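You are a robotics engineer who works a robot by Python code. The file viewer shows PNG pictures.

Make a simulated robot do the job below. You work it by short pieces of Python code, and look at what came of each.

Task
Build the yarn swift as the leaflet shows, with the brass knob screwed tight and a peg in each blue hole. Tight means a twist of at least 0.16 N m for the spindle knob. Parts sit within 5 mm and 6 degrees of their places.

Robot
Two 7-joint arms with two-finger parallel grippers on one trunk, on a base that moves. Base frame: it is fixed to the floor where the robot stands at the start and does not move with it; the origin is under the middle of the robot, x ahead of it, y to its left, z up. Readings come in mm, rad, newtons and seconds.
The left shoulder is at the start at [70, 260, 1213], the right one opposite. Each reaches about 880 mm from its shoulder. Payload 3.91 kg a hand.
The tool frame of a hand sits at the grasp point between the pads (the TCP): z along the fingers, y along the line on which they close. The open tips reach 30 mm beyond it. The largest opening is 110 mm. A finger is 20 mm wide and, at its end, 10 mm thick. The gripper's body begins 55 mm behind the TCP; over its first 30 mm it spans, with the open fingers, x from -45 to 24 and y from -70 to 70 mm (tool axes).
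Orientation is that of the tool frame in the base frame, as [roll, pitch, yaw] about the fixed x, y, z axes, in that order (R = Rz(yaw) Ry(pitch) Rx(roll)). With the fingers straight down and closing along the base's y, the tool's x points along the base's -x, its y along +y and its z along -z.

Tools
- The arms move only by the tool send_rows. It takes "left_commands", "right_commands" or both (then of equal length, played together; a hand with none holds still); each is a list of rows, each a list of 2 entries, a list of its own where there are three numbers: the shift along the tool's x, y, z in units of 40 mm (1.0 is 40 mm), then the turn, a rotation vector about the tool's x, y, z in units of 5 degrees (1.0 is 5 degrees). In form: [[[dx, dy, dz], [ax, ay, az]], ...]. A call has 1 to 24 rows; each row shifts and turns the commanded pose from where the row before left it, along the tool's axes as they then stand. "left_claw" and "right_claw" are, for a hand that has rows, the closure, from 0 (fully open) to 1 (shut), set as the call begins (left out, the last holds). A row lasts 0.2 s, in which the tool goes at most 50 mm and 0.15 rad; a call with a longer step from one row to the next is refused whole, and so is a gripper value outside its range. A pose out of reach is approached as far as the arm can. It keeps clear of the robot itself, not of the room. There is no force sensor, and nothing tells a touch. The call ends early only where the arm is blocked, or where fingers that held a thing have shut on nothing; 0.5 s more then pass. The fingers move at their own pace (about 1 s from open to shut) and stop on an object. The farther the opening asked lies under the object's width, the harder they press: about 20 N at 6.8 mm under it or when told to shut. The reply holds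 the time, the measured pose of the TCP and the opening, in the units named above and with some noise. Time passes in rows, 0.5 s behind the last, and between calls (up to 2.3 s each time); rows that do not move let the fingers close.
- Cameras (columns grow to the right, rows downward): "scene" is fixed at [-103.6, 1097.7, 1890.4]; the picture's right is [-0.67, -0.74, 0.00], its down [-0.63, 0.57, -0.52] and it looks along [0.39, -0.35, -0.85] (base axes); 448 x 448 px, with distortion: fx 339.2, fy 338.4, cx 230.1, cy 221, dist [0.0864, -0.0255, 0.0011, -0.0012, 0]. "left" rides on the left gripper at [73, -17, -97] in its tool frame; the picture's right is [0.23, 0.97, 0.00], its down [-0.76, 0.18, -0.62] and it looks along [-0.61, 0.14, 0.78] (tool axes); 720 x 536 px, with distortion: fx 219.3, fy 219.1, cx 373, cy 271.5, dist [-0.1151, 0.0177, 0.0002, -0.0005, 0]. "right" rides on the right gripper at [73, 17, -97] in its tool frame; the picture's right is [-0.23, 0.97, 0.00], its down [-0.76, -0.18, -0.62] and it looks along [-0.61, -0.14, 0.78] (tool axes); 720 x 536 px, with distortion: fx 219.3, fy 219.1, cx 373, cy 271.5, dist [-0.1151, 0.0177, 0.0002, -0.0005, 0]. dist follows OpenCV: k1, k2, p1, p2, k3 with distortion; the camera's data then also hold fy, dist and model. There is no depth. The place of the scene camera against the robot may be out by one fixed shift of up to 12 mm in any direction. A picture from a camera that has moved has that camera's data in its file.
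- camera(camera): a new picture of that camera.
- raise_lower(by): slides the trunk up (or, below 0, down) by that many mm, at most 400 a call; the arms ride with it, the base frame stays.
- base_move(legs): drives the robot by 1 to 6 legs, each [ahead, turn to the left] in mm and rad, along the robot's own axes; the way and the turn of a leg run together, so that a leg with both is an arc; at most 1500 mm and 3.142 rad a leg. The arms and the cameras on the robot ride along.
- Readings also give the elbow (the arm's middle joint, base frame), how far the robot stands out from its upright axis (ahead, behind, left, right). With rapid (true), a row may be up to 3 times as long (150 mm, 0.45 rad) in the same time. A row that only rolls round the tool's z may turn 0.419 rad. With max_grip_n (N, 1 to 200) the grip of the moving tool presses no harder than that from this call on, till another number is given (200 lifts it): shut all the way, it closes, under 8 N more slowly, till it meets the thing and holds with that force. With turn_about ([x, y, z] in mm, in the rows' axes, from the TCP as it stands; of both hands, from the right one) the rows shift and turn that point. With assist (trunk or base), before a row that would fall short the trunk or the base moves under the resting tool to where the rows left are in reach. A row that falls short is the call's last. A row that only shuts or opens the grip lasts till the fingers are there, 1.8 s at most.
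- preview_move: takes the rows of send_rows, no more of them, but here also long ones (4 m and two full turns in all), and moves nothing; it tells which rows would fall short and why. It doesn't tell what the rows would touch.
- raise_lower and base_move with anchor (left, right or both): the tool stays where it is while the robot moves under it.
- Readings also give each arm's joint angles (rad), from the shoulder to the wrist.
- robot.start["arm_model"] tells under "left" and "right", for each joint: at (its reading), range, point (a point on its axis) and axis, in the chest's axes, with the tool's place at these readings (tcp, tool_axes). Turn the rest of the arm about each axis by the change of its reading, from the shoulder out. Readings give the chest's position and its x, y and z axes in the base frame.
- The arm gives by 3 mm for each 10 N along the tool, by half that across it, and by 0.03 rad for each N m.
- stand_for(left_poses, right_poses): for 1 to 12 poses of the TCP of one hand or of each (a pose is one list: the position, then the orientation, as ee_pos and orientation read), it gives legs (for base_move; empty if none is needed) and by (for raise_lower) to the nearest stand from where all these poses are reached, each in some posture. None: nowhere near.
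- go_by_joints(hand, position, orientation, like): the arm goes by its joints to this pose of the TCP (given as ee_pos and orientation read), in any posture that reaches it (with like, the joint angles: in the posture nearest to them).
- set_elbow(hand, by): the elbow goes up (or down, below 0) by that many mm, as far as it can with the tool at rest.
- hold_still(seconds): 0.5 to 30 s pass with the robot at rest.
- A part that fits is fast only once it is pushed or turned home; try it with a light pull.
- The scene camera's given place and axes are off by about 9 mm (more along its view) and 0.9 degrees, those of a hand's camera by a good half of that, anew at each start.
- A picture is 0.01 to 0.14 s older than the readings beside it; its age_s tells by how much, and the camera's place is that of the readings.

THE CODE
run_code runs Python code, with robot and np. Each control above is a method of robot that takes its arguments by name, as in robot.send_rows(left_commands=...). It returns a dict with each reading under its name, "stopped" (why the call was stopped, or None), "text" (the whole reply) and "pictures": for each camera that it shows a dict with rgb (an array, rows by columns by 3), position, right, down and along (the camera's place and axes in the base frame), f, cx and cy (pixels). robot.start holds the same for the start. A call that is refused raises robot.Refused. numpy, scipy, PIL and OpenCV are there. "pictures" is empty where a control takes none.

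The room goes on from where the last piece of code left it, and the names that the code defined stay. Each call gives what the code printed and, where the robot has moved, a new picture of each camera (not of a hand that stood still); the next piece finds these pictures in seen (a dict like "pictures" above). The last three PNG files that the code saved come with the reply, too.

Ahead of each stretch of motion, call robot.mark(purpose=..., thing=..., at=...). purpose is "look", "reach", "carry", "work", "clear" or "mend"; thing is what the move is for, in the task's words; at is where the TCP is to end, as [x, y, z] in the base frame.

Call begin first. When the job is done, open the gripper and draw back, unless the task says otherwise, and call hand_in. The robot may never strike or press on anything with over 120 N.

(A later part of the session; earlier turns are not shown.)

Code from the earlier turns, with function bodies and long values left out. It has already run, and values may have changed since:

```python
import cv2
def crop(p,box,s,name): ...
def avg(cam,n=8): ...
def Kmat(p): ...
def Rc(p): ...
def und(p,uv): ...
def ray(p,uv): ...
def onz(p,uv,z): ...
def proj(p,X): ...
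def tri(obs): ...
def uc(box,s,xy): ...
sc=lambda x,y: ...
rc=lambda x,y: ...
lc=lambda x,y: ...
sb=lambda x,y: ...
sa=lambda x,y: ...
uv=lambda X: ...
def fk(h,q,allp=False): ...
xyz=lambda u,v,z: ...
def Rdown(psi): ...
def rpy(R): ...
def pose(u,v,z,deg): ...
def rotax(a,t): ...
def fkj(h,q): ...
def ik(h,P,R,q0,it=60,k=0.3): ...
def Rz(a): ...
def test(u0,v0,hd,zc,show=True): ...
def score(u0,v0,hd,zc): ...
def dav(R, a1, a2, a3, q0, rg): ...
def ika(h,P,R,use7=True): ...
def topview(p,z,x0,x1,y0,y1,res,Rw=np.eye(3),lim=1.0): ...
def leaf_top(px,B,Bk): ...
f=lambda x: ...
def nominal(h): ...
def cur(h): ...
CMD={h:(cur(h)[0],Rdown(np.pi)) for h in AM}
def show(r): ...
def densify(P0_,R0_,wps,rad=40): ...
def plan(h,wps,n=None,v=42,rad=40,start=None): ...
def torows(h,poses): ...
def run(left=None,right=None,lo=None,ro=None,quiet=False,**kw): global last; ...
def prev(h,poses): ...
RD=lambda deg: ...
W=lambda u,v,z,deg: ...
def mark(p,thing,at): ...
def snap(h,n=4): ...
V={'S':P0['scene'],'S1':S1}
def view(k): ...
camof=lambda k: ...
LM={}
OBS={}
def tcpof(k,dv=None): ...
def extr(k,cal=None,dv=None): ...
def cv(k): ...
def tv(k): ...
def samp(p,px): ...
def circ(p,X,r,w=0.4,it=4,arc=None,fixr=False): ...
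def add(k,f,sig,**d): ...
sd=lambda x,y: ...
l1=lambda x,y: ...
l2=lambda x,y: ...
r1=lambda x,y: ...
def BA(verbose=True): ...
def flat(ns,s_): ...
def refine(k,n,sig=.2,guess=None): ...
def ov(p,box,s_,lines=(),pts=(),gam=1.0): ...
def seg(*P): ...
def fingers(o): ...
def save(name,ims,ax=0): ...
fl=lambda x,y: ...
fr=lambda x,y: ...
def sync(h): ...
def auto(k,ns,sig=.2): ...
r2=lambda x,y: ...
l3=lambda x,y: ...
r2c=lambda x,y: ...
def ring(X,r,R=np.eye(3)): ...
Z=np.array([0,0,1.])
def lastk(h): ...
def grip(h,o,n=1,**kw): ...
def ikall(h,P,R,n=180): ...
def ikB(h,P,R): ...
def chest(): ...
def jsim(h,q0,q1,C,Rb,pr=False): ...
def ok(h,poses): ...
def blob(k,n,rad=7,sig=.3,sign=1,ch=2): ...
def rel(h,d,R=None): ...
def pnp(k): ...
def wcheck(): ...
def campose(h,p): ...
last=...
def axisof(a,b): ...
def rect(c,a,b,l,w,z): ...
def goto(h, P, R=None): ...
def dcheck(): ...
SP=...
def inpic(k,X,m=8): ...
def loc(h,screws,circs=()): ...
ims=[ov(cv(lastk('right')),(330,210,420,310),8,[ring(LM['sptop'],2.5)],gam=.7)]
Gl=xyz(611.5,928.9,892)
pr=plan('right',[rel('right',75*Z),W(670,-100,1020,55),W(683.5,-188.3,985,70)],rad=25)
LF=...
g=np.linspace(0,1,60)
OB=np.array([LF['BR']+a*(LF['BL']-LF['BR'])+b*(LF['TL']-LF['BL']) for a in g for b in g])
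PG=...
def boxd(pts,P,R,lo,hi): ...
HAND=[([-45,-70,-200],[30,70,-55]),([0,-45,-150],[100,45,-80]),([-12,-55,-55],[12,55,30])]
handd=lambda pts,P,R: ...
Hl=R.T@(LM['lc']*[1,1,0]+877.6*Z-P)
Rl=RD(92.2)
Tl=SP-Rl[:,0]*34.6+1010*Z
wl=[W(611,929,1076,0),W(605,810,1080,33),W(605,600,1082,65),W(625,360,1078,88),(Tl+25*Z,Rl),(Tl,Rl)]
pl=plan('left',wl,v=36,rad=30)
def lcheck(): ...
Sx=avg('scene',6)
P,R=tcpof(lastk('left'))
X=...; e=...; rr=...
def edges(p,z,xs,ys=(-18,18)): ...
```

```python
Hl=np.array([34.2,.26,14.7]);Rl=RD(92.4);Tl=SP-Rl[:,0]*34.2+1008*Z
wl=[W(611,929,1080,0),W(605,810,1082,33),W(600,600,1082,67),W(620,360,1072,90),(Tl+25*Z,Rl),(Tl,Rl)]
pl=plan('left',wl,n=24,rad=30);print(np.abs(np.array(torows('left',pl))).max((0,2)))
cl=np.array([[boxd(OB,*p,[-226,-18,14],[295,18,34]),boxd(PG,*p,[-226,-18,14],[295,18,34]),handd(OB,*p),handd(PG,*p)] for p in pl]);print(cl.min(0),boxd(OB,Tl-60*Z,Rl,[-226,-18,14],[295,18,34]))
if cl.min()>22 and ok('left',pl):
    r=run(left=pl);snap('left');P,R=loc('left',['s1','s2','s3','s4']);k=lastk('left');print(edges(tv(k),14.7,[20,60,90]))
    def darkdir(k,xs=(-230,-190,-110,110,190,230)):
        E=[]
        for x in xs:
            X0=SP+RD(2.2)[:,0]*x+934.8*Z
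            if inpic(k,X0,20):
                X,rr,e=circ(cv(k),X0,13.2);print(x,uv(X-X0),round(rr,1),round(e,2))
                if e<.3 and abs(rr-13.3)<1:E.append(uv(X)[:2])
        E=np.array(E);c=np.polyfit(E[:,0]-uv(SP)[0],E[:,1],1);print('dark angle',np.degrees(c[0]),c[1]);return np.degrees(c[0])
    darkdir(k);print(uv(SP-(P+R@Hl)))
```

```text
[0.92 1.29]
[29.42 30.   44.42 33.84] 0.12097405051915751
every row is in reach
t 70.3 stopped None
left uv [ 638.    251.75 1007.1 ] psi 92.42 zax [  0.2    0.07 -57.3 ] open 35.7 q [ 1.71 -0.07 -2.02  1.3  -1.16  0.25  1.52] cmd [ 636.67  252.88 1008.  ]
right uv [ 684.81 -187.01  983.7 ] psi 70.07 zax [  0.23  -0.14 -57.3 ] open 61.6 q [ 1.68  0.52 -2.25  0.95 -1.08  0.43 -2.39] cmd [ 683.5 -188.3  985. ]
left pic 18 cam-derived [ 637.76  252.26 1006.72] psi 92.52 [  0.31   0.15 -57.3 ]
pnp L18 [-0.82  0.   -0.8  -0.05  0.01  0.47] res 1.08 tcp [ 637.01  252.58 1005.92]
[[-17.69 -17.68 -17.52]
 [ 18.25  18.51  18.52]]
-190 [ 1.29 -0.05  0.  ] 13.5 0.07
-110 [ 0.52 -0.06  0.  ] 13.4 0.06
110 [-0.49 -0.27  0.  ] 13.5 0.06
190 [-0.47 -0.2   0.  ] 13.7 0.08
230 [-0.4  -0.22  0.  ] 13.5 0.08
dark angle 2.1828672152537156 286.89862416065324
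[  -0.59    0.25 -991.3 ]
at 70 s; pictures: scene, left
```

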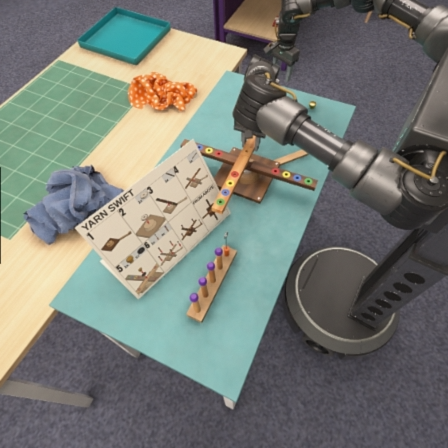

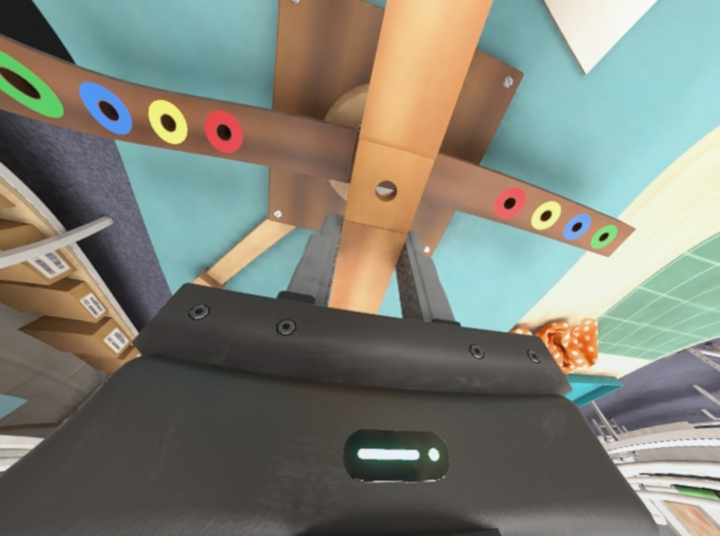

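```python
def armbox(deg,z0=914.5):
    a=RD(deg)[:,0];b=np.cross(Z,a);return [rect(SP,a,b,260,18,z0),rect(SP,a,b,260,18,z0+20)]
E=[np.linspace(LF['BR'],LF['BR']+.7*(LF['TR']-LF['BR']),40),np.linspace(LF['BR'],LF['BR']+.3*(LF['BL']-LF['BR']),30)]
save('a.png',[ov(cv('R7'),(40,190,240,270),7,E),ov(cv('L8'),(80,200,280,280),7,E),ov(cv('L1'),(440,60,640,140),7,E)])
print(np.array([[d,boxd(OB,SP+948*Z,RD(d),[-260,-18,14],[260,18,34])] for d in(92,93,94,94.5,95,96)]).T)
```

```text
[[92.   93.   94.   94.5  95.   96.  ]
 [ 0.07  1.89  4.88  5.95  7.04  9.55]]
at 70 s; pictures: a.png
```

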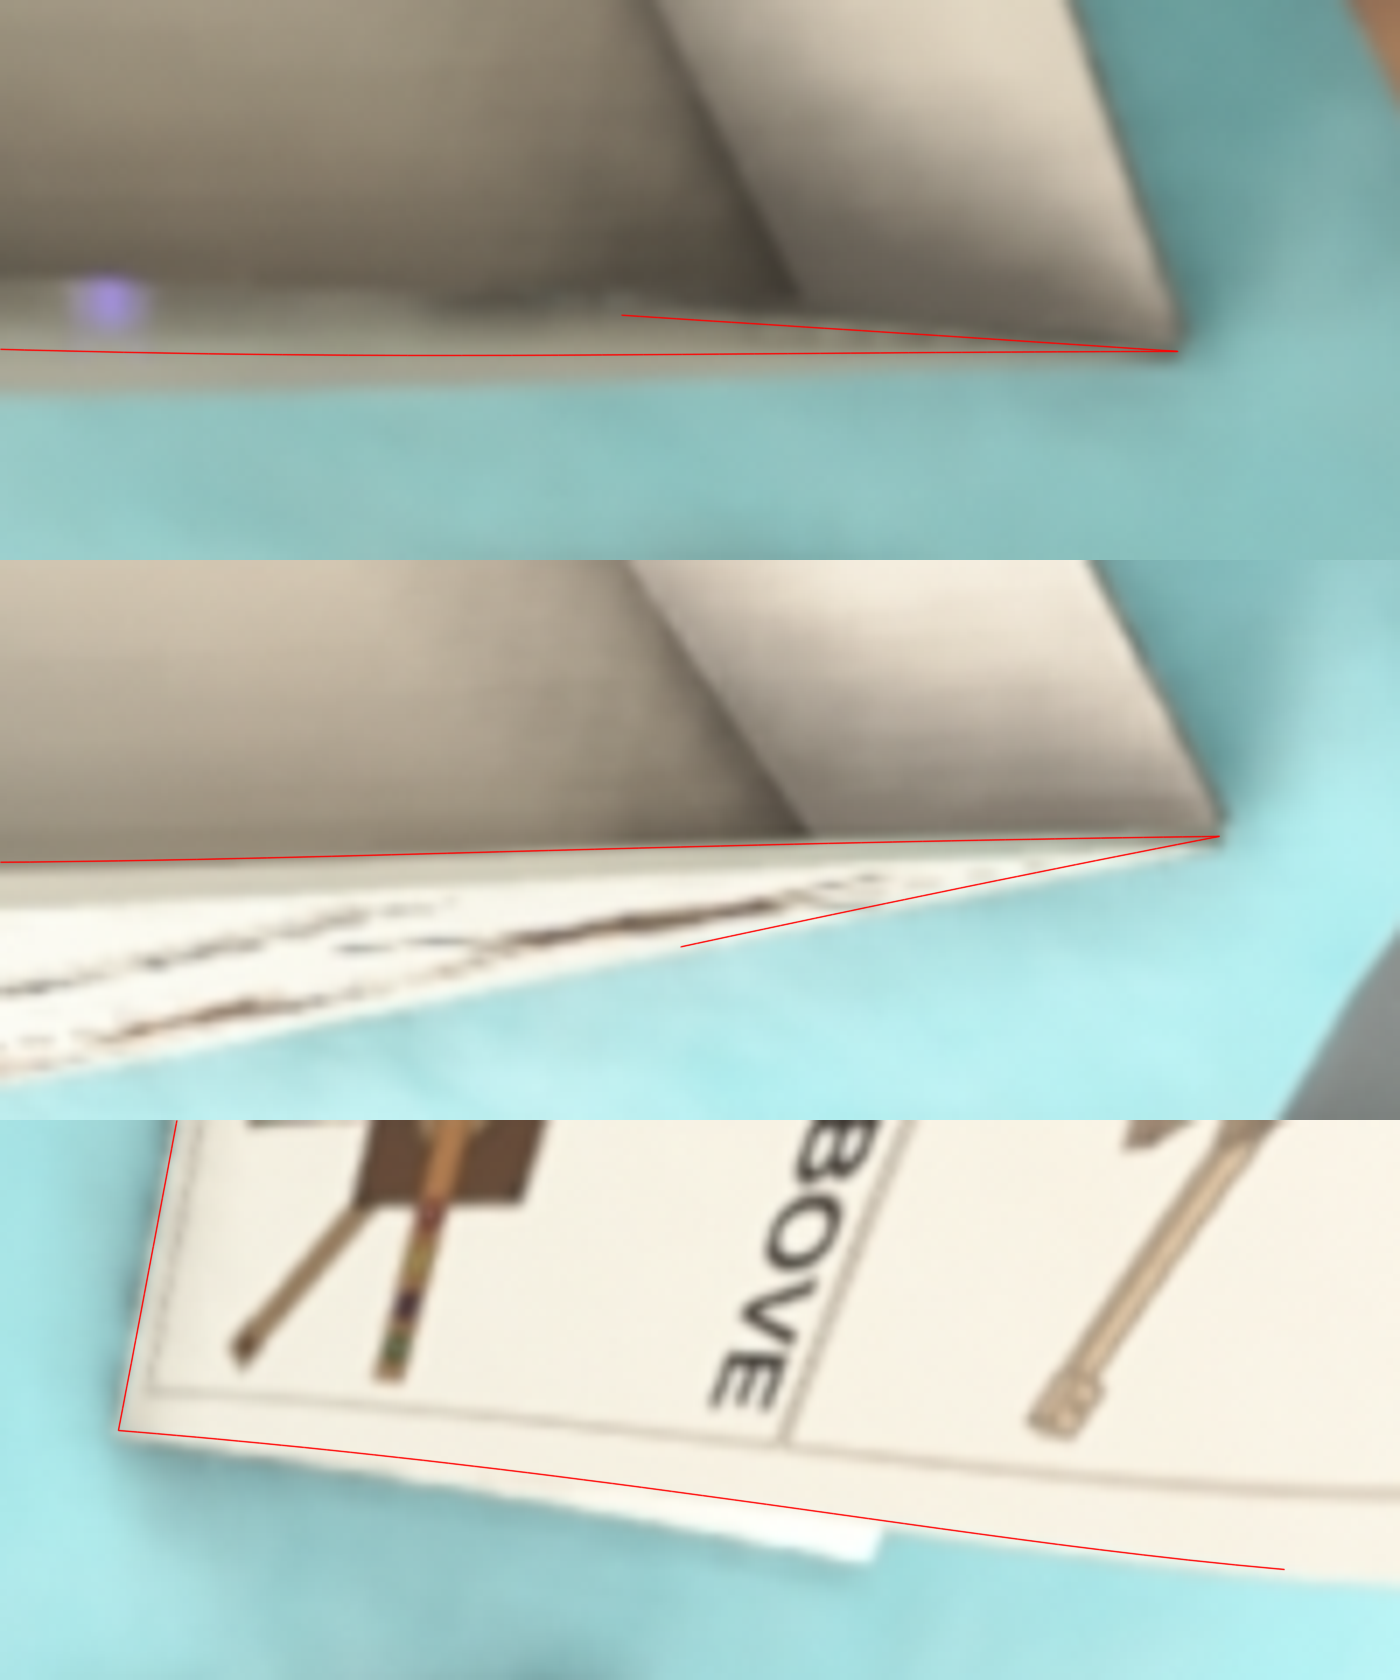

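```python
nl=np.cross(LF['BL']-LF['BR'],LF['TL']-LF['BL']);nl/=np.linalg.norm(nl);nl*=np.sign(nl[2]);OB=OB+2.7*nl
def lstate(pic=True):
    snap('left');P,R=loc('left',['s1','s2','s3','s4']);e=(SP-(P+R@(Hl+[0,0,6])))*[1,1,0];print('err',uv(e),'cmd',uv(CMD['left'][0]));ims.append(ov(cv(lastk('left')),(320,120,460,260),5,[ring(LM['sptop'],2.5)]));return P,R,e
ims=[];e=(SP-(P+R@(Hl+[0,0,6])))*[1,1,0]
r=run(left=plan('left',[rel('left',e+(972.5-P[2])*Z)],v=10),quiet=True);P,R,e=lstate()
if np.linalg.norm(e)<1.3:
    r=run(left=[rel('left',e-1*Z),rel('left',e-4*Z),rel('left',e+(964.5-P[2])*Z),rel('left',e+(962.5-P[2])*Z)],quiet=True);P,R,e=lstate();darkdir(lastk('left'))
save('a.png',ims,1)
```

```text
left pic 19 cam-derived [638.66 252.97 972.84] psi 92.46 [  0.31  -0.02 -57.3 ]
drop ('s3', array([15.15, -0.11]))
pnp L19 [-1.42  0.93 -0.92  0.12  0.44  1.85] res 0.76 tcp [637.7  254.36 971.92]
err [-1.3  -1.49 -0.  ] cmd [636.05 253.11 974.58]
at 72 s; pictures: scene, left, a.png
```

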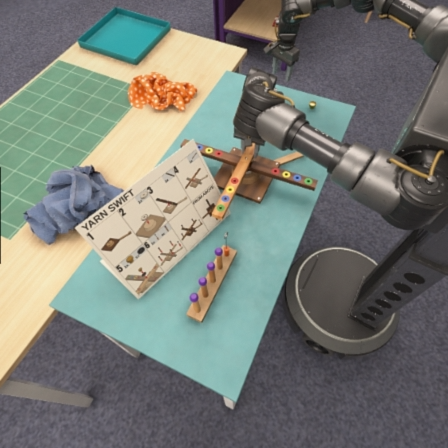

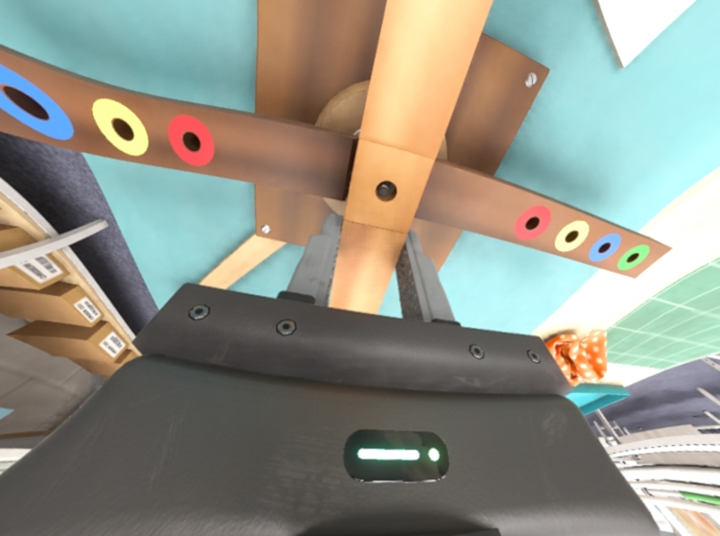

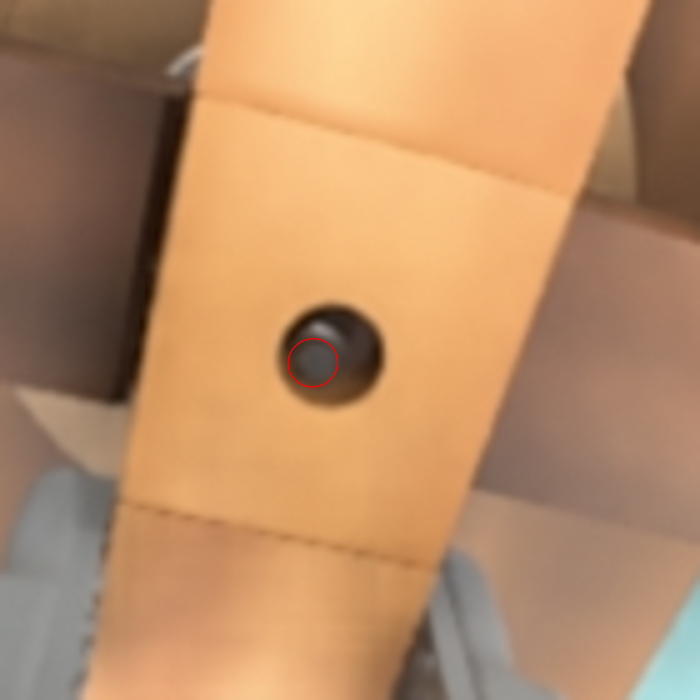

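```python
ims=[]
r=run(left=[rel('left',e-1*Z)],quiet=True);P,R,e=lstate()
if np.linalg.norm(e)<1.0:
    r=run(left=[rel('left',e*.7-2*Z),rel('left',e*.7-4*Z),rel('left',e*.7+(964.5-P[2])*Z),rel('left',e*.7+(962.5-P[2])*Z)],quiet=True);P,R,e=lstate();darkdir(lastk('left'))
save('a.png',ims,1)
```

```text
left pic 20 cam-derived [636.01 252.48 971.54] psi 92.49 [  0.21   0.03 -57.3 ]
pnp L20 [-0.16  0.14 -0.89  0.82 -0.95 -0.26] res 5.09 tcp [635.91 252.66 970.65]
err [ 0.44  0.18 -0.  ] cmd [634.75 251.62 973.58]
left pic 21 cam-derived [637.19 251.63 962.86] psi 92.43 [  0.22   0.1  -57.3 ]
pnp L21 [-1.09  0.59 -0.27  0.97 -0.56  0.91] res 6.95 tcp [636.4  252.59 962.58]
err [-0.04  0.23 -0.  ] cmd [635.06 251.75 965.43]
-110 [0.03 0.25 0.  ] 13.4 0.04
110 [-0.44 -0.24  0.  ] 13.5 0.09
190 [-0.17 -0.27  0.  ] 13.7 0.13
230 [ 0.08 -0.33  0.  ] 13.6 0.12
dark angle 2.1013590463609284 287.0850252573767
at 74 s; pictures: scene, left, a.png
```

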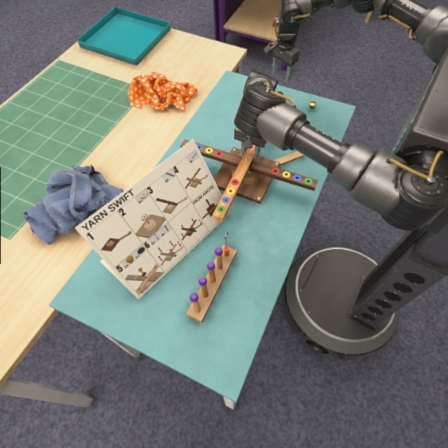

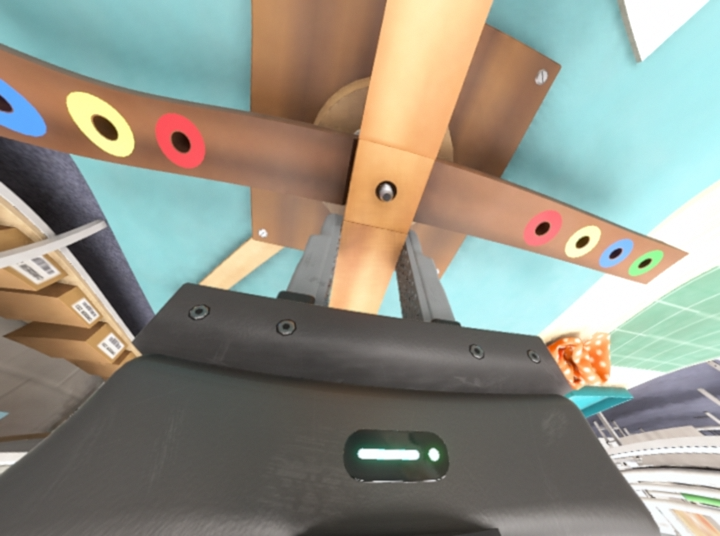

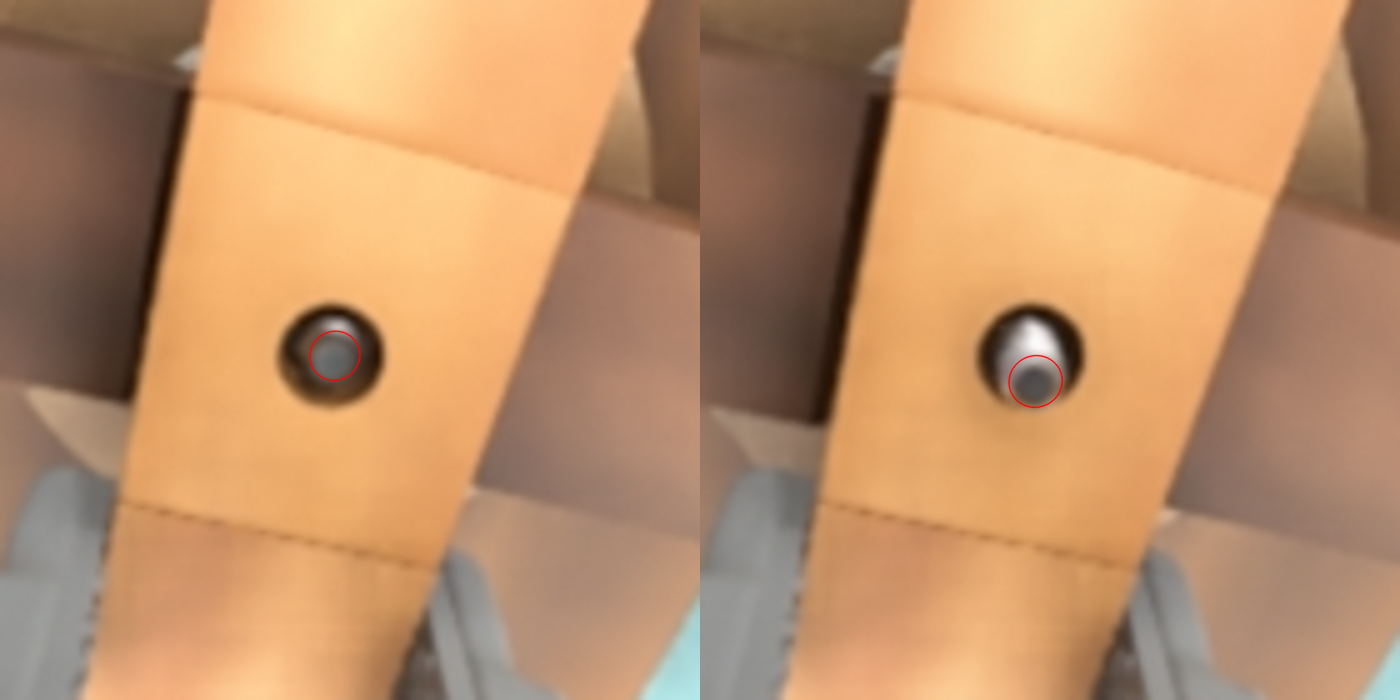

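```python
def about(h,deg,dz,H):
    P_,R_=CMD[h];c=P_+R_@H;Q=Rz(np.radians(deg));return (c+Q@(P_-c)+dz*Z,Q@R_)
def lstate(pic=True):
    snap('left');P,R=loc('left',['s1','s4']);e=(SP-(P+R@(Hl+[0,0,6])))*[1,1,0];print('err',uv(e),'cmd',uv(CMD['left'][0]));ims.append(ov(cv(lastk('left')),(320,120,460,260),5,[ring(LM['sptop'],2.5)]));return P,R,e
def darkdir(k,a0,xs=(-230,-190,-110,110,190,230),z=934.8):
    E=[]
    for x in xs:
        X0=SP+RD(a0)[:,0]*x+z*Z
        if k[0]=='S' or inpic(k,X0,20):
            X,rr,e=circ(cv(k),X0,13.2,it=6);print(x,uv(X-X0),round(rr,1),round(e,2))
            if e<.35 and abs(rr-13.3)<1:E.append([x,(X-X0)@np.cross(Z,RD(a0)[:,0])])
    E=np.array(E+[[0,0]]);c=np.polyfit(E[:,0],E[:,1],1);print('angle',a0+np.degrees(c[0]),c[1]);return a0+np.degrees(c[0])
for k in('L19','L20','L21'):OBS.pop((k,'s3'),None)
ims=[];mark('work','light arm',xyz(638,253,949))
r=run(left=[about('left',a,-a*.9,Hl) for a in(1,2,3,3.8)],quiet=True);P,R,e=lstate();ad=darkdir(lastk('left'),4.2)
save('a.png',ims,1)
```

```text
left pic 22 cam-derived [641.01 250.93 960.18] psi 96.31 [ -0.18   0.04 -57.3 ]
pnp L22 [-1.88  1.18 -0.54  0.36  0.37  0.56] res 0.42 tcp [639.72 252.74 959.64]
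err [-0.89  0.27 -0.  ] cmd [637.32 251.9  962.01]
-110 [0.88 0.2  0.  ] 13.4 0.04
110 [-0.83  0.17  0.  ] 13.4 0.07
190 [-1.53  0.39  0.  ] 13.6 0.08
230 [-1.91  0.4   0.  ] 13.5 0.1
angle 4.282061296708343 0.16220462024927895
at 75 s; pictures: scene, left, a.png
```

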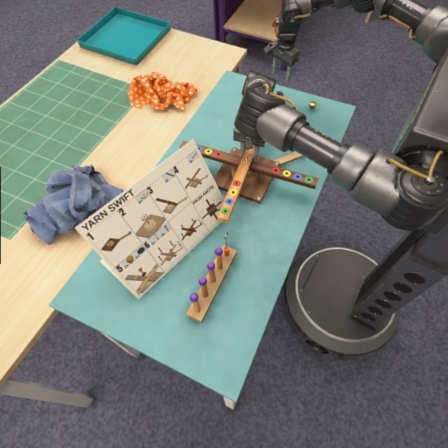

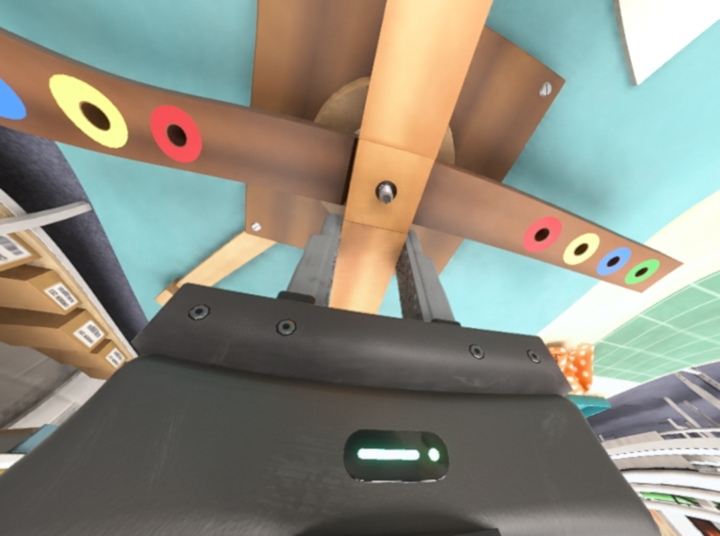

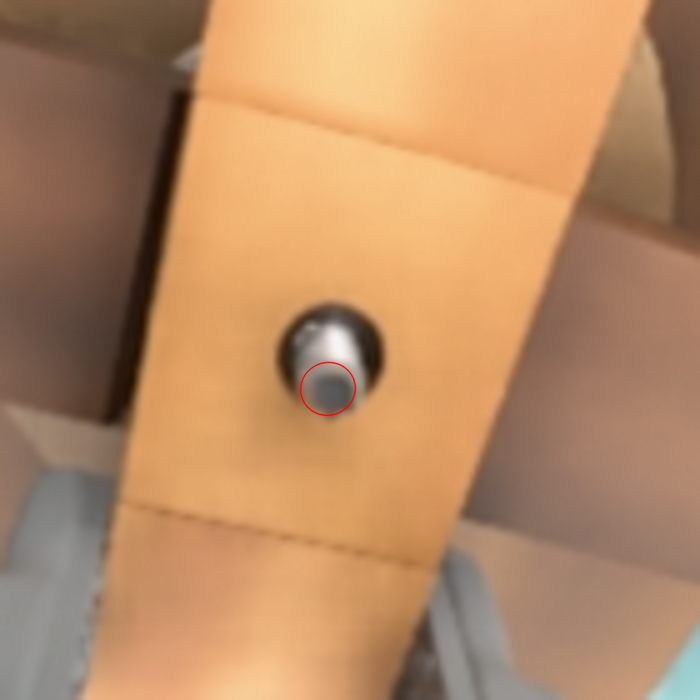

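```python
ims=[];dz=946.2-P[2]
pl=[about('left',a,z,Hl) for a,z in[(-.6,-2),(-1.1,-5),(-1.1,-8),(-1.1,-11),(-1.1,dz)]];pl=[(p+xyz(-.5,.1,0),q) for p,q in pl]
r=run(left=pl);P,R,e=lstate();ad=darkdir(lastk('left'),4.3);print(edges(tv(lastk('left')),14.7,[20,60,90]))
save('a.png',ims,1)
```

```text
t 75.8 stopped None
left uv [639.16 252.46 949.  ] psi 95.45 zax [  0.2    0.08 -57.3 ] open 35.7 q [ 1.61 -0.1  -2.08  1.22 -1.1   0.2   1.54] cmd [636.17 251.94 948.57]
right uv [ 684.71 -188.04  986.5 ] psi 70.07 zax [  0.23  -0.14 -57.3 ] open 61.6 q [ 1.68  0.53 -2.25  0.95 -1.09  0.43 -2.39] cmd [ 683.5 -188.3  985. ]
left pic 23 cam-derived [639.62 251.21 949.38] psi 95.58 [  0.32   0.13 -57.3 ]
pnp L23 [-1.96  0.82 -1.28  0.07  0.33  0.83] res 0.45 tcp [638.13 252.71 948.09]
err [ 0.09  0.22 -0.  ] cmd [636.17 251.94 948.57]
-110 [ 0.86 -0.26  0.  ] 13.3 0.04
110 [-0.76  0.63  0.  ] 13.5 0.09
190 [-0.62  1.06  0.  ] 13.7 0.11
230 [-0.42  1.3   0.  ] 13.6 0.13
angle 4.587683798314281 0.13452909223751036
[[-17.8  -17.74 -17.6 ]
 [ 18.36  18.51  18.6 ]]
at 76 s; pictures: scene, left, a.png
```

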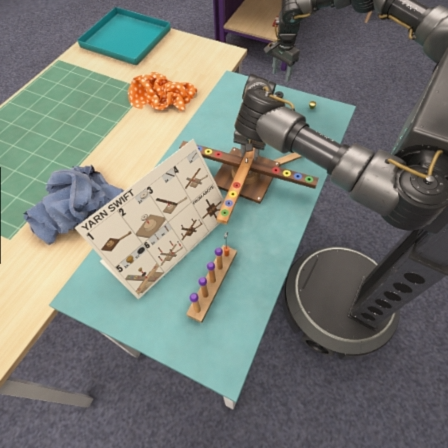

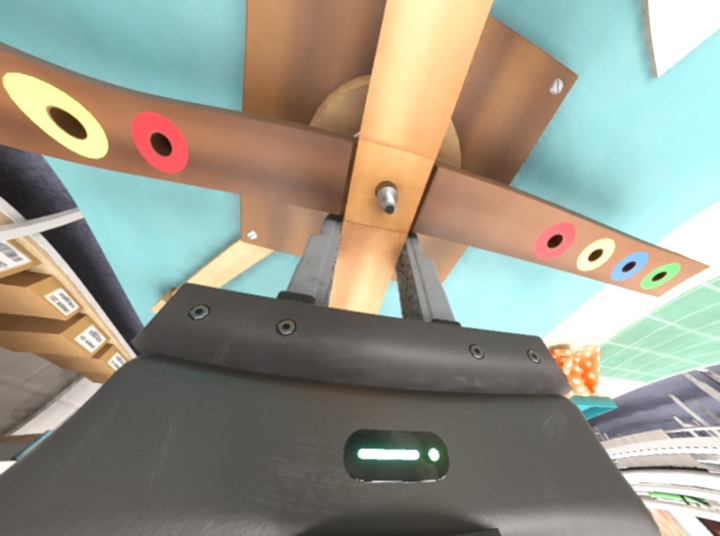

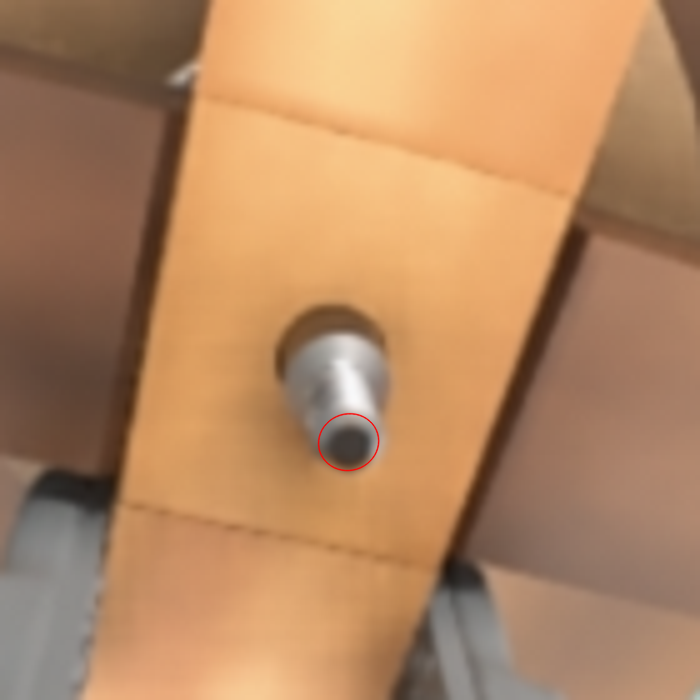

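```python
ea=(LF['BR']-LF['BL']);Wd=np.linalg.norm(ea);ea/=Wd;eb=LF['TL']-LF['BL'];eb/=np.linalg.norm(eb)
def leaf(k,a0,a1,b0,b1,res):
    A,B=np.meshgrid(np.arange(a0,a1,res),np.arange(b1,b0,-res));X=LF['BL']+2.7*nl+A[...,None]*ea+B[...,None]*eb;p=cv(k)
    m=proj(p,X.reshape(-1,3)).reshape(*A.shape,2).astype(np.float32)
    return np.clip(cv2.remap(p['rgb'].astype(np.float32),m[...,0],m[...,1],cv2.INTER_LANCZOS4),0,255).astype(np.uint8)
save('a.png',[leaf('L7',150,420,10,100,.18),np.hstack([leaf(k,130,220,20,145,.18) for k in('L4','L13','L3')])])
save('b.png',[ov(cv('L14'),(530,260,680,400),6),ov(cv('L7'),(390,140,470,220),9)],1)
```

```text
at 76 s; pictures: a.png, b.png
```

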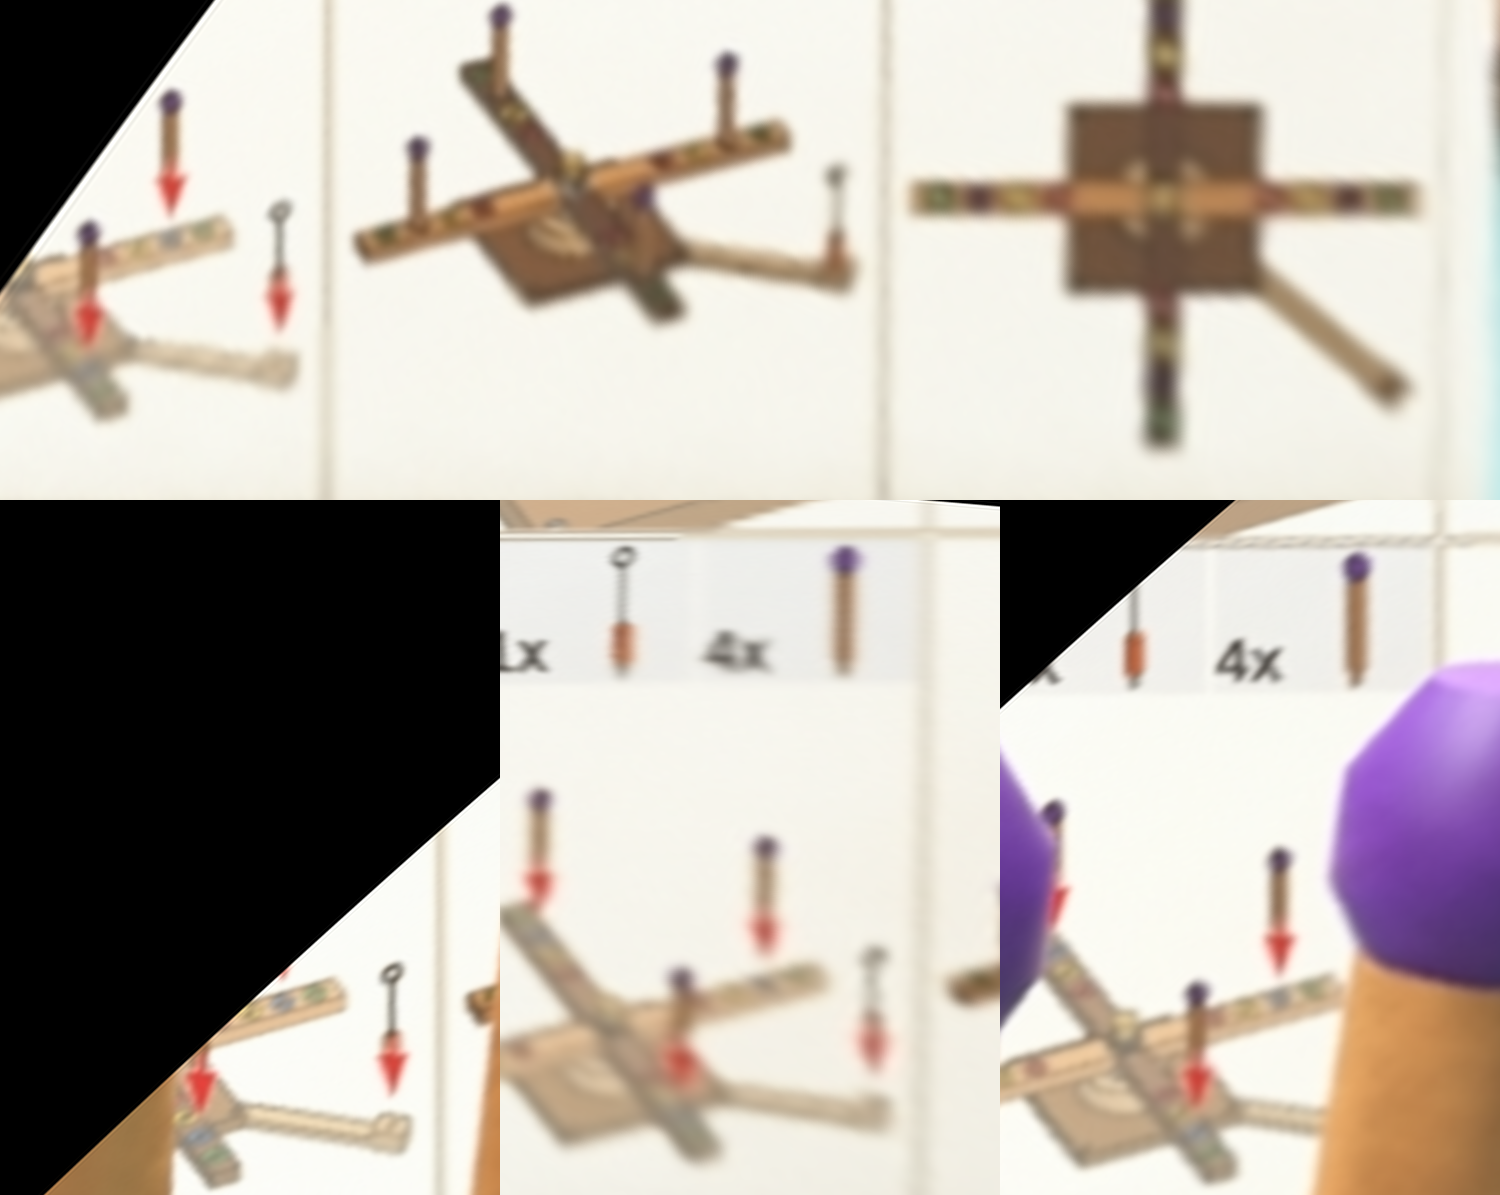

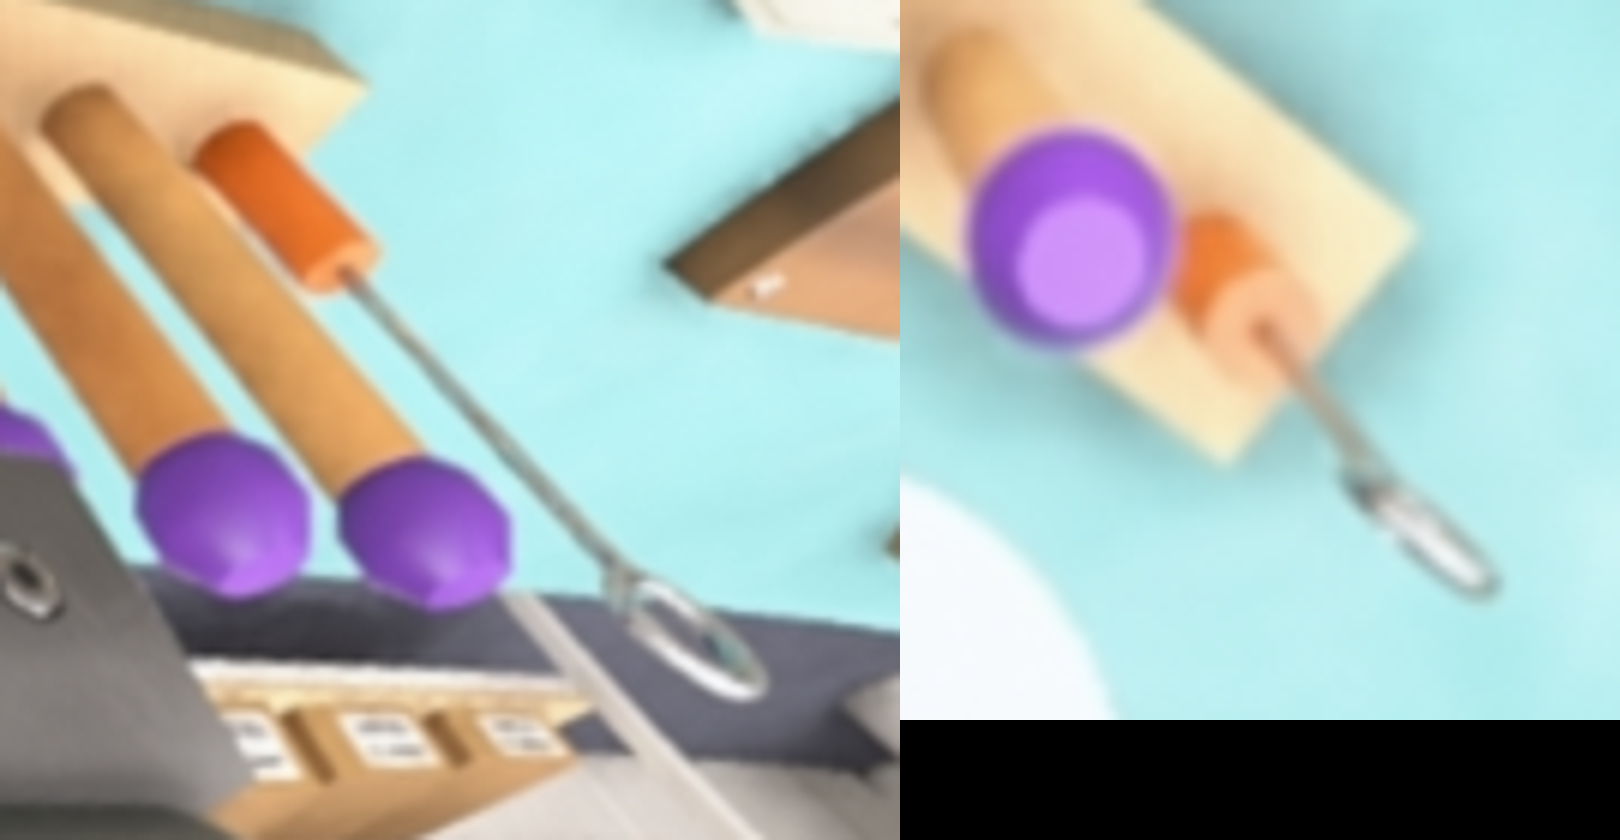

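```python
def RL(lam,t,lower=True):
    e=RD(lam)[:,0];t=np.radians(t);z=-(np.sin(t)*e+np.cos(t)*Z);x=(np.cos(t)*e-np.sin(t)*Z)*(1 if lower else -1);return np.array([x,np.cross(z,x),z]).T
GZ=15.
def GP(X,lam,t=40,lower=True):
    R_=RL(lam,t,lower);return (np.array(X,float)-GZ*R_[:,2],R_)
C,Rb=chest()
TG={'p4':(556,827,950),'p4up':(556,827,990),'p1':(556,677,950),'p1up':(520,677,1040),'guide':(556,627,901),'far':(824.6,302,1007),'farup':(824.6,302,1045),'right':(652.7,98,1007),'left':(618,476,1007),'near':(446,272,1007),'nearup':(446,272,1045),'sock':(439.5,53.4,905),'sockup':(439.5,53.4,960)}
lams=[0,30,45,60,75,90,105,120,135,150,165]
for zc in(1262,1312,1372):
  for t in(40,):
    print('zc',zc,'t',t,lams)
    for n,X in TG.items():
        C2=C*[1,1,0]+zc*Z
        print(f'{n:7s}',np.array([ikB('left',Rb.T@(GP(xyz(*X),l,t)[0]-C2),Rb.T@RL(l,t))[0] for l in lams]))
```

```text
zc 1262 t 40 [0, 30, 45, 60, 75, 90, 105, 120, 135, 150, 165]
p4      [-0.16 -0.08 -0.01 -0.02  0.13  0.31  0.48  0.41 -0.5  -1.   -1.  ]
p4up    [-0.21 -0.1  -0.04 -0.01  0.06  0.21  0.34 -0.3  -1.   -1.   -1.  ]
p1      [0.01 0.12 0.22 0.35 0.47 0.59 0.68 0.57 0.43 0.3  0.2 ]
p1up    [-0.03  0.06  0.12  0.22  0.3   0.38 -0.09 -1.   -1.   -1.   -0.4 ]
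guide   [0.11 0.25 0.36 0.47 0.6  0.7  0.68 0.54 0.42 0.31 0.22]
far     [-1.   -1.   -1.   -1.   -1.   -1.    0.53  0.64  0.66  0.62  0.54]
farup   [-1.   -1.   -1.   -1.   -1.   -1.    0.55  0.65  0.66  0.62  0.52]
right   [-1.   -1.   -1.   -1.    0.3   0.38  0.41  0.39  0.34  0.25  0.14]
left    [-0.01  0.28  0.43  0.55  0.64  0.7   0.55  0.41  0.29  0.21  0.11]
near    [ 0.41  0.64  0.52  0.38  0.24  0.12  0.01 -0.05 -0.08 -0.05 -0.05]
nearup  [ 0.43  0.62  0.49  0.35  0.21  0.08 -0.03 -0.1  -0.12 -0.1  -0.02]
sock    [-1.    0.08  0.2   0.27  0.3   0.31  0.28  0.22  0.08  0.07 -0.02]
sockup  [-1.    0.11  0.21  0.28  0.3   0.3   0.26  0.16  0.12  0.04 -0.05]
zc 1312 t 40 [0, 30, 45, 60, 75, 90, 105, 120, 135, 150, 165]
p4      [-0.12 -0.03  0.03  0.01  0.2   0.42  0.6   0.77  0.72 -0.06 -0.17]
p4up    [-0.16 -0.08 -0.   -0.02  0.16  0.34  0.51  0.68 -0.34 -1.   -1.  ]
p1      [0.06 0.18 0.28 0.41 0.54 0.66 0.79 0.66 0.52 0.4  0.3 ]
p1up    [ 0.02  0.13  0.21  0.29  0.39  0.49  0.38 -0.31 -0.51 -0.44  0.02]
guide   [0.14 0.28 0.4  0.51 0.64 0.76 0.79 0.66 0.54 0.43 0.35]
far     [-1.   -1.   -1.   -1.   -1.   -1.    0.31  0.62  0.65  0.63  0.56]
farup   [-1.   -1.   -1.   -1.   -1.   -1.    0.52  0.63  0.66  0.63  0.55]
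right   [-1.   -1.   -1.   -1.    0.27  0.36  0.39  0.38  0.33  0.26  0.15]
left    [0.02 0.3  0.43 0.56 0.66 0.73 0.61 0.47 0.36 0.28 0.24]
near    [ 0.39  0.61  0.58  0.44  0.31  0.19  0.1   0.03  0.01 -0.03 -0.1 ]
nearup  [ 0.41  0.63  0.53  0.39  0.26  0.13  0.03 -0.04 -0.06 -0.03 -0.06]
sock    [-1.    0.04  0.17  0.25  0.3   0.31  0.29  0.24  0.16 -0.05 -0.02]
sockup  [-1.    0.09  0.2   0.27  0.3   0.31  0.28  0.22  0.08  0.07 -0.03]
zc 1372 t 40 [0, 30, 45, 60, 75, 90, 105, 120, 135, 150, 165]
p4      [-0.   -1.   -1.   -1.    0.19  0.5   0.73  0.9   1.05  0.97  0.83]
p4up    [-0.12 -1.   -1.    0.1   0.22  0.47  0.66  0.83  0.96  0.52  0.29]
p1      [0.09 0.2  0.32 0.44 0.59 0.73 0.85 0.8  0.67 0.55 0.45]
p1up    [0.08 0.19 0.29 0.39 0.49 0.63 0.62 0.49 0.36 0.24 0.14]
guide   [0.14 0.29 0.41 0.55 0.68 0.8  0.92 0.83 0.71 0.61 0.53]
far     [-1.   -1.   -1.   -1.   -1.   -1.   -1.    0.55  0.6   0.59  0.54]
farup   [-1.   -1.   -1.   -1.   -1.   -1.   -1.    0.6   0.64  0.62  0.57]
right   [-1.   -1.   -1.   -1.    0.19  0.32  0.36  0.35  0.31  0.25  0.15]
left    [0.01 0.31 0.45 0.57 0.68 0.77 0.72 0.58 0.47 0.4  0.36]
near    [ 0.37  0.6   0.69  0.56  0.43  0.32  0.23  0.17  0.15  0.06 -0.09]
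nearup  [ 0.38  0.61  0.62  0.48  0.35  0.23  0.14  0.08  0.06 -0.05 -0.12]
sock    [-1.   -1.    0.11  0.21  0.27  0.29  0.27  0.22  0.15  0.06 -0.05]
sockup  [-1.    0.03  0.17  0.25  0.3   0.31  0.29  0.24  0.17 -0.01 -0.02]
at 76 s; pictures: none, as the robot has not moved
```

```python
k=lastk('right');auto(k,['bw']);pnp(k)
Gb=LM['bw']*[1,1,0]+893*Z
pr=plan('right',[(Gb+20*Z,RD(70)),(Gb,RD(70))],n=12,rad=8)
okr=ok('right',pr)
P4,R4=GP(xyz(556.4,827,950),90);Hv=(P4-75*R4[:,2],R4)
pl=plan('left',[rel('left',110*Z),(xyz(570,470,1095),RL(92,10)),(xyz(556,720,1095),RL(90,28)),(xyz(556,890,1085),R4),Hv],rad=35);print(len(pl))
cl=np.array([[handd(OB,*p),handd(PG,*p)] for p in pl]);print(cl.T.round())
okl=ok('left',pl)
```

```text
['R13:bw r6.0 e0.12']
pnp R13 [-0.75  1.22 -0.28  0.52  0.37 -0.01] res 0.35 tcp [ 684.9  -186.17  985.23]
every row is in reach
21
[[ 93.  97. 105. 102.  97.  85.  72.  79.  93. 106. 119. 131. 143. 155. 166. 175. 184. 192. 191. 174. 165.]
 [270. 275. 285. 265. 230. 198. 171. 151. 137. 100.  67.  46.  45.  59.  58.  56.  55.  52.  49.  25.  17.]]
every row is in reach
at 76 s; pictures: scene
```

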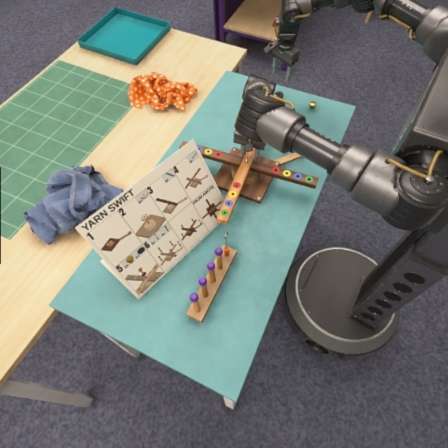

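```python
mark('clear','light arm',Hv[0])
r=run(left=[rel('left',.5*Z)],lo=52,quiet=True);r=run(left=[rel('left',1*Z)],quiet=True) if last['left_opening']<48 else r
pl=plan('left',[rel('left',110*Z),(xyz(570,470,1095),RL(92,10)),(xyz(556,720,1095),RL(90,28)),(xyz(556,890,1085),R4),Hv],rad=35)
pr=[CMD['right']]*(len(pl)-12)+pr
r=run(left=pl,right=pr);print(r['chest position']);snap('left');snap('right');k=lastk('right');auto(k,['bw']);pnp(k);P,R=tcpof(k);print(R.T@(LM['bw']-P))
V['S3']=avg('scene',8);darkdir('S3',4.6);darkdir('S3',95.2)
crop(V['S3'],(160,100,340,260),6,'a.png');crop(view(k),(290,180,460,300),7,'b.png')
```

```text
t 81.9 stopped None
left uv [ 553.85  885.44 1018.8 ] psi 90.24 zax [  0.59 -36.78 -43.93] open 52.0 q [ 1.74  1.16 -2.42  0.85 -1.22  1.18 -0.25] cmd [ 556.4   884.85 1018.94]
right uv [ 683.2  -190.13  893.  ] psi 70.07 zax [  0.21  -0.2  -57.3 ] open 61.6 q [ 1.48  0.46 -2.28  0.76 -0.94  0.45 -2.4 ] cmd [ 683.47 -188.3   893.  ]
[-34.6, 304.6, 1313.8]
left pic 24 cam-derived [ 554.24  886.87 1018.24] psi 90.23 [  0.63 -36.68 -44.01]
right pic 14 cam-derived [ 683.62 -190.14  893.73] psi 69.95 [  0.31  -0.14 -57.3 ]
['R14:bw r5.7 e0.21']
pnp R14 [-0.76  1.52 -0.56  0.14  0.09  0.  ] res 0.29 tcp [ 683.49 -188.44  893.17]
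[ 0.13 -0.24 29.06]
-230 [-0.2 -5.4  0. ] 9.7 1.07
-190 [0.29 0.43 0.  ] 13.7 0.29
-110 [-0.52  4.19  0.  ] 14.3 1.09
110 [ 1.53 -4.27  0.  ] 14.3 1.13
190 [-9.   -0.91  0.  ] 7.0 0.52
230 [-8.73 -2.42  0.  ] 23.7 1.94
angle 4.478610092882645 8.560137550454063e-18
-230 [0.23 2.52 0.  ] 5.3 0.53
-190 [-2.49  2.07  0.  ] 10.2 0.48
-110 [ 2.73 -0.34  0.  ] 11.1 0.34
110 [ 0.13 -0.11  0.  ] 13.0 0.46
190 [-0.13 -0.86  0.  ] 12.9 0.46
230 [ 0.5  -2.34  0.  ] 11.7 1.17
numpy/lib/_polynomial_impl.py:674: RuntimeWarning: invalid value encountered in divide
  lhs /= scale
Traceback (most recent call last):
  File "code48", line 7, in <module>
    V['S3']=avg('scene',8);darkdir('S3',4.6);darkdir('S3',95.2)
                                             ~~~~~~~^^^^^^^^^^^
  File "code43", line 13, in darkdir
    E=np.array(E+[[0,0]]);c=np.polyfit(E[:,0],E[:,1],1);print('angle',a0+np.degrees(c[0]),c[1]);return a0+np.degrees(c[0])
                            ~~~~~~~~~~^^^^^^^^^^^^^^^^^
numpy.linalg.LinAlgError: SVD did not converge in Linear Least Squares
at 82 s; pictures: scene, right, left
```

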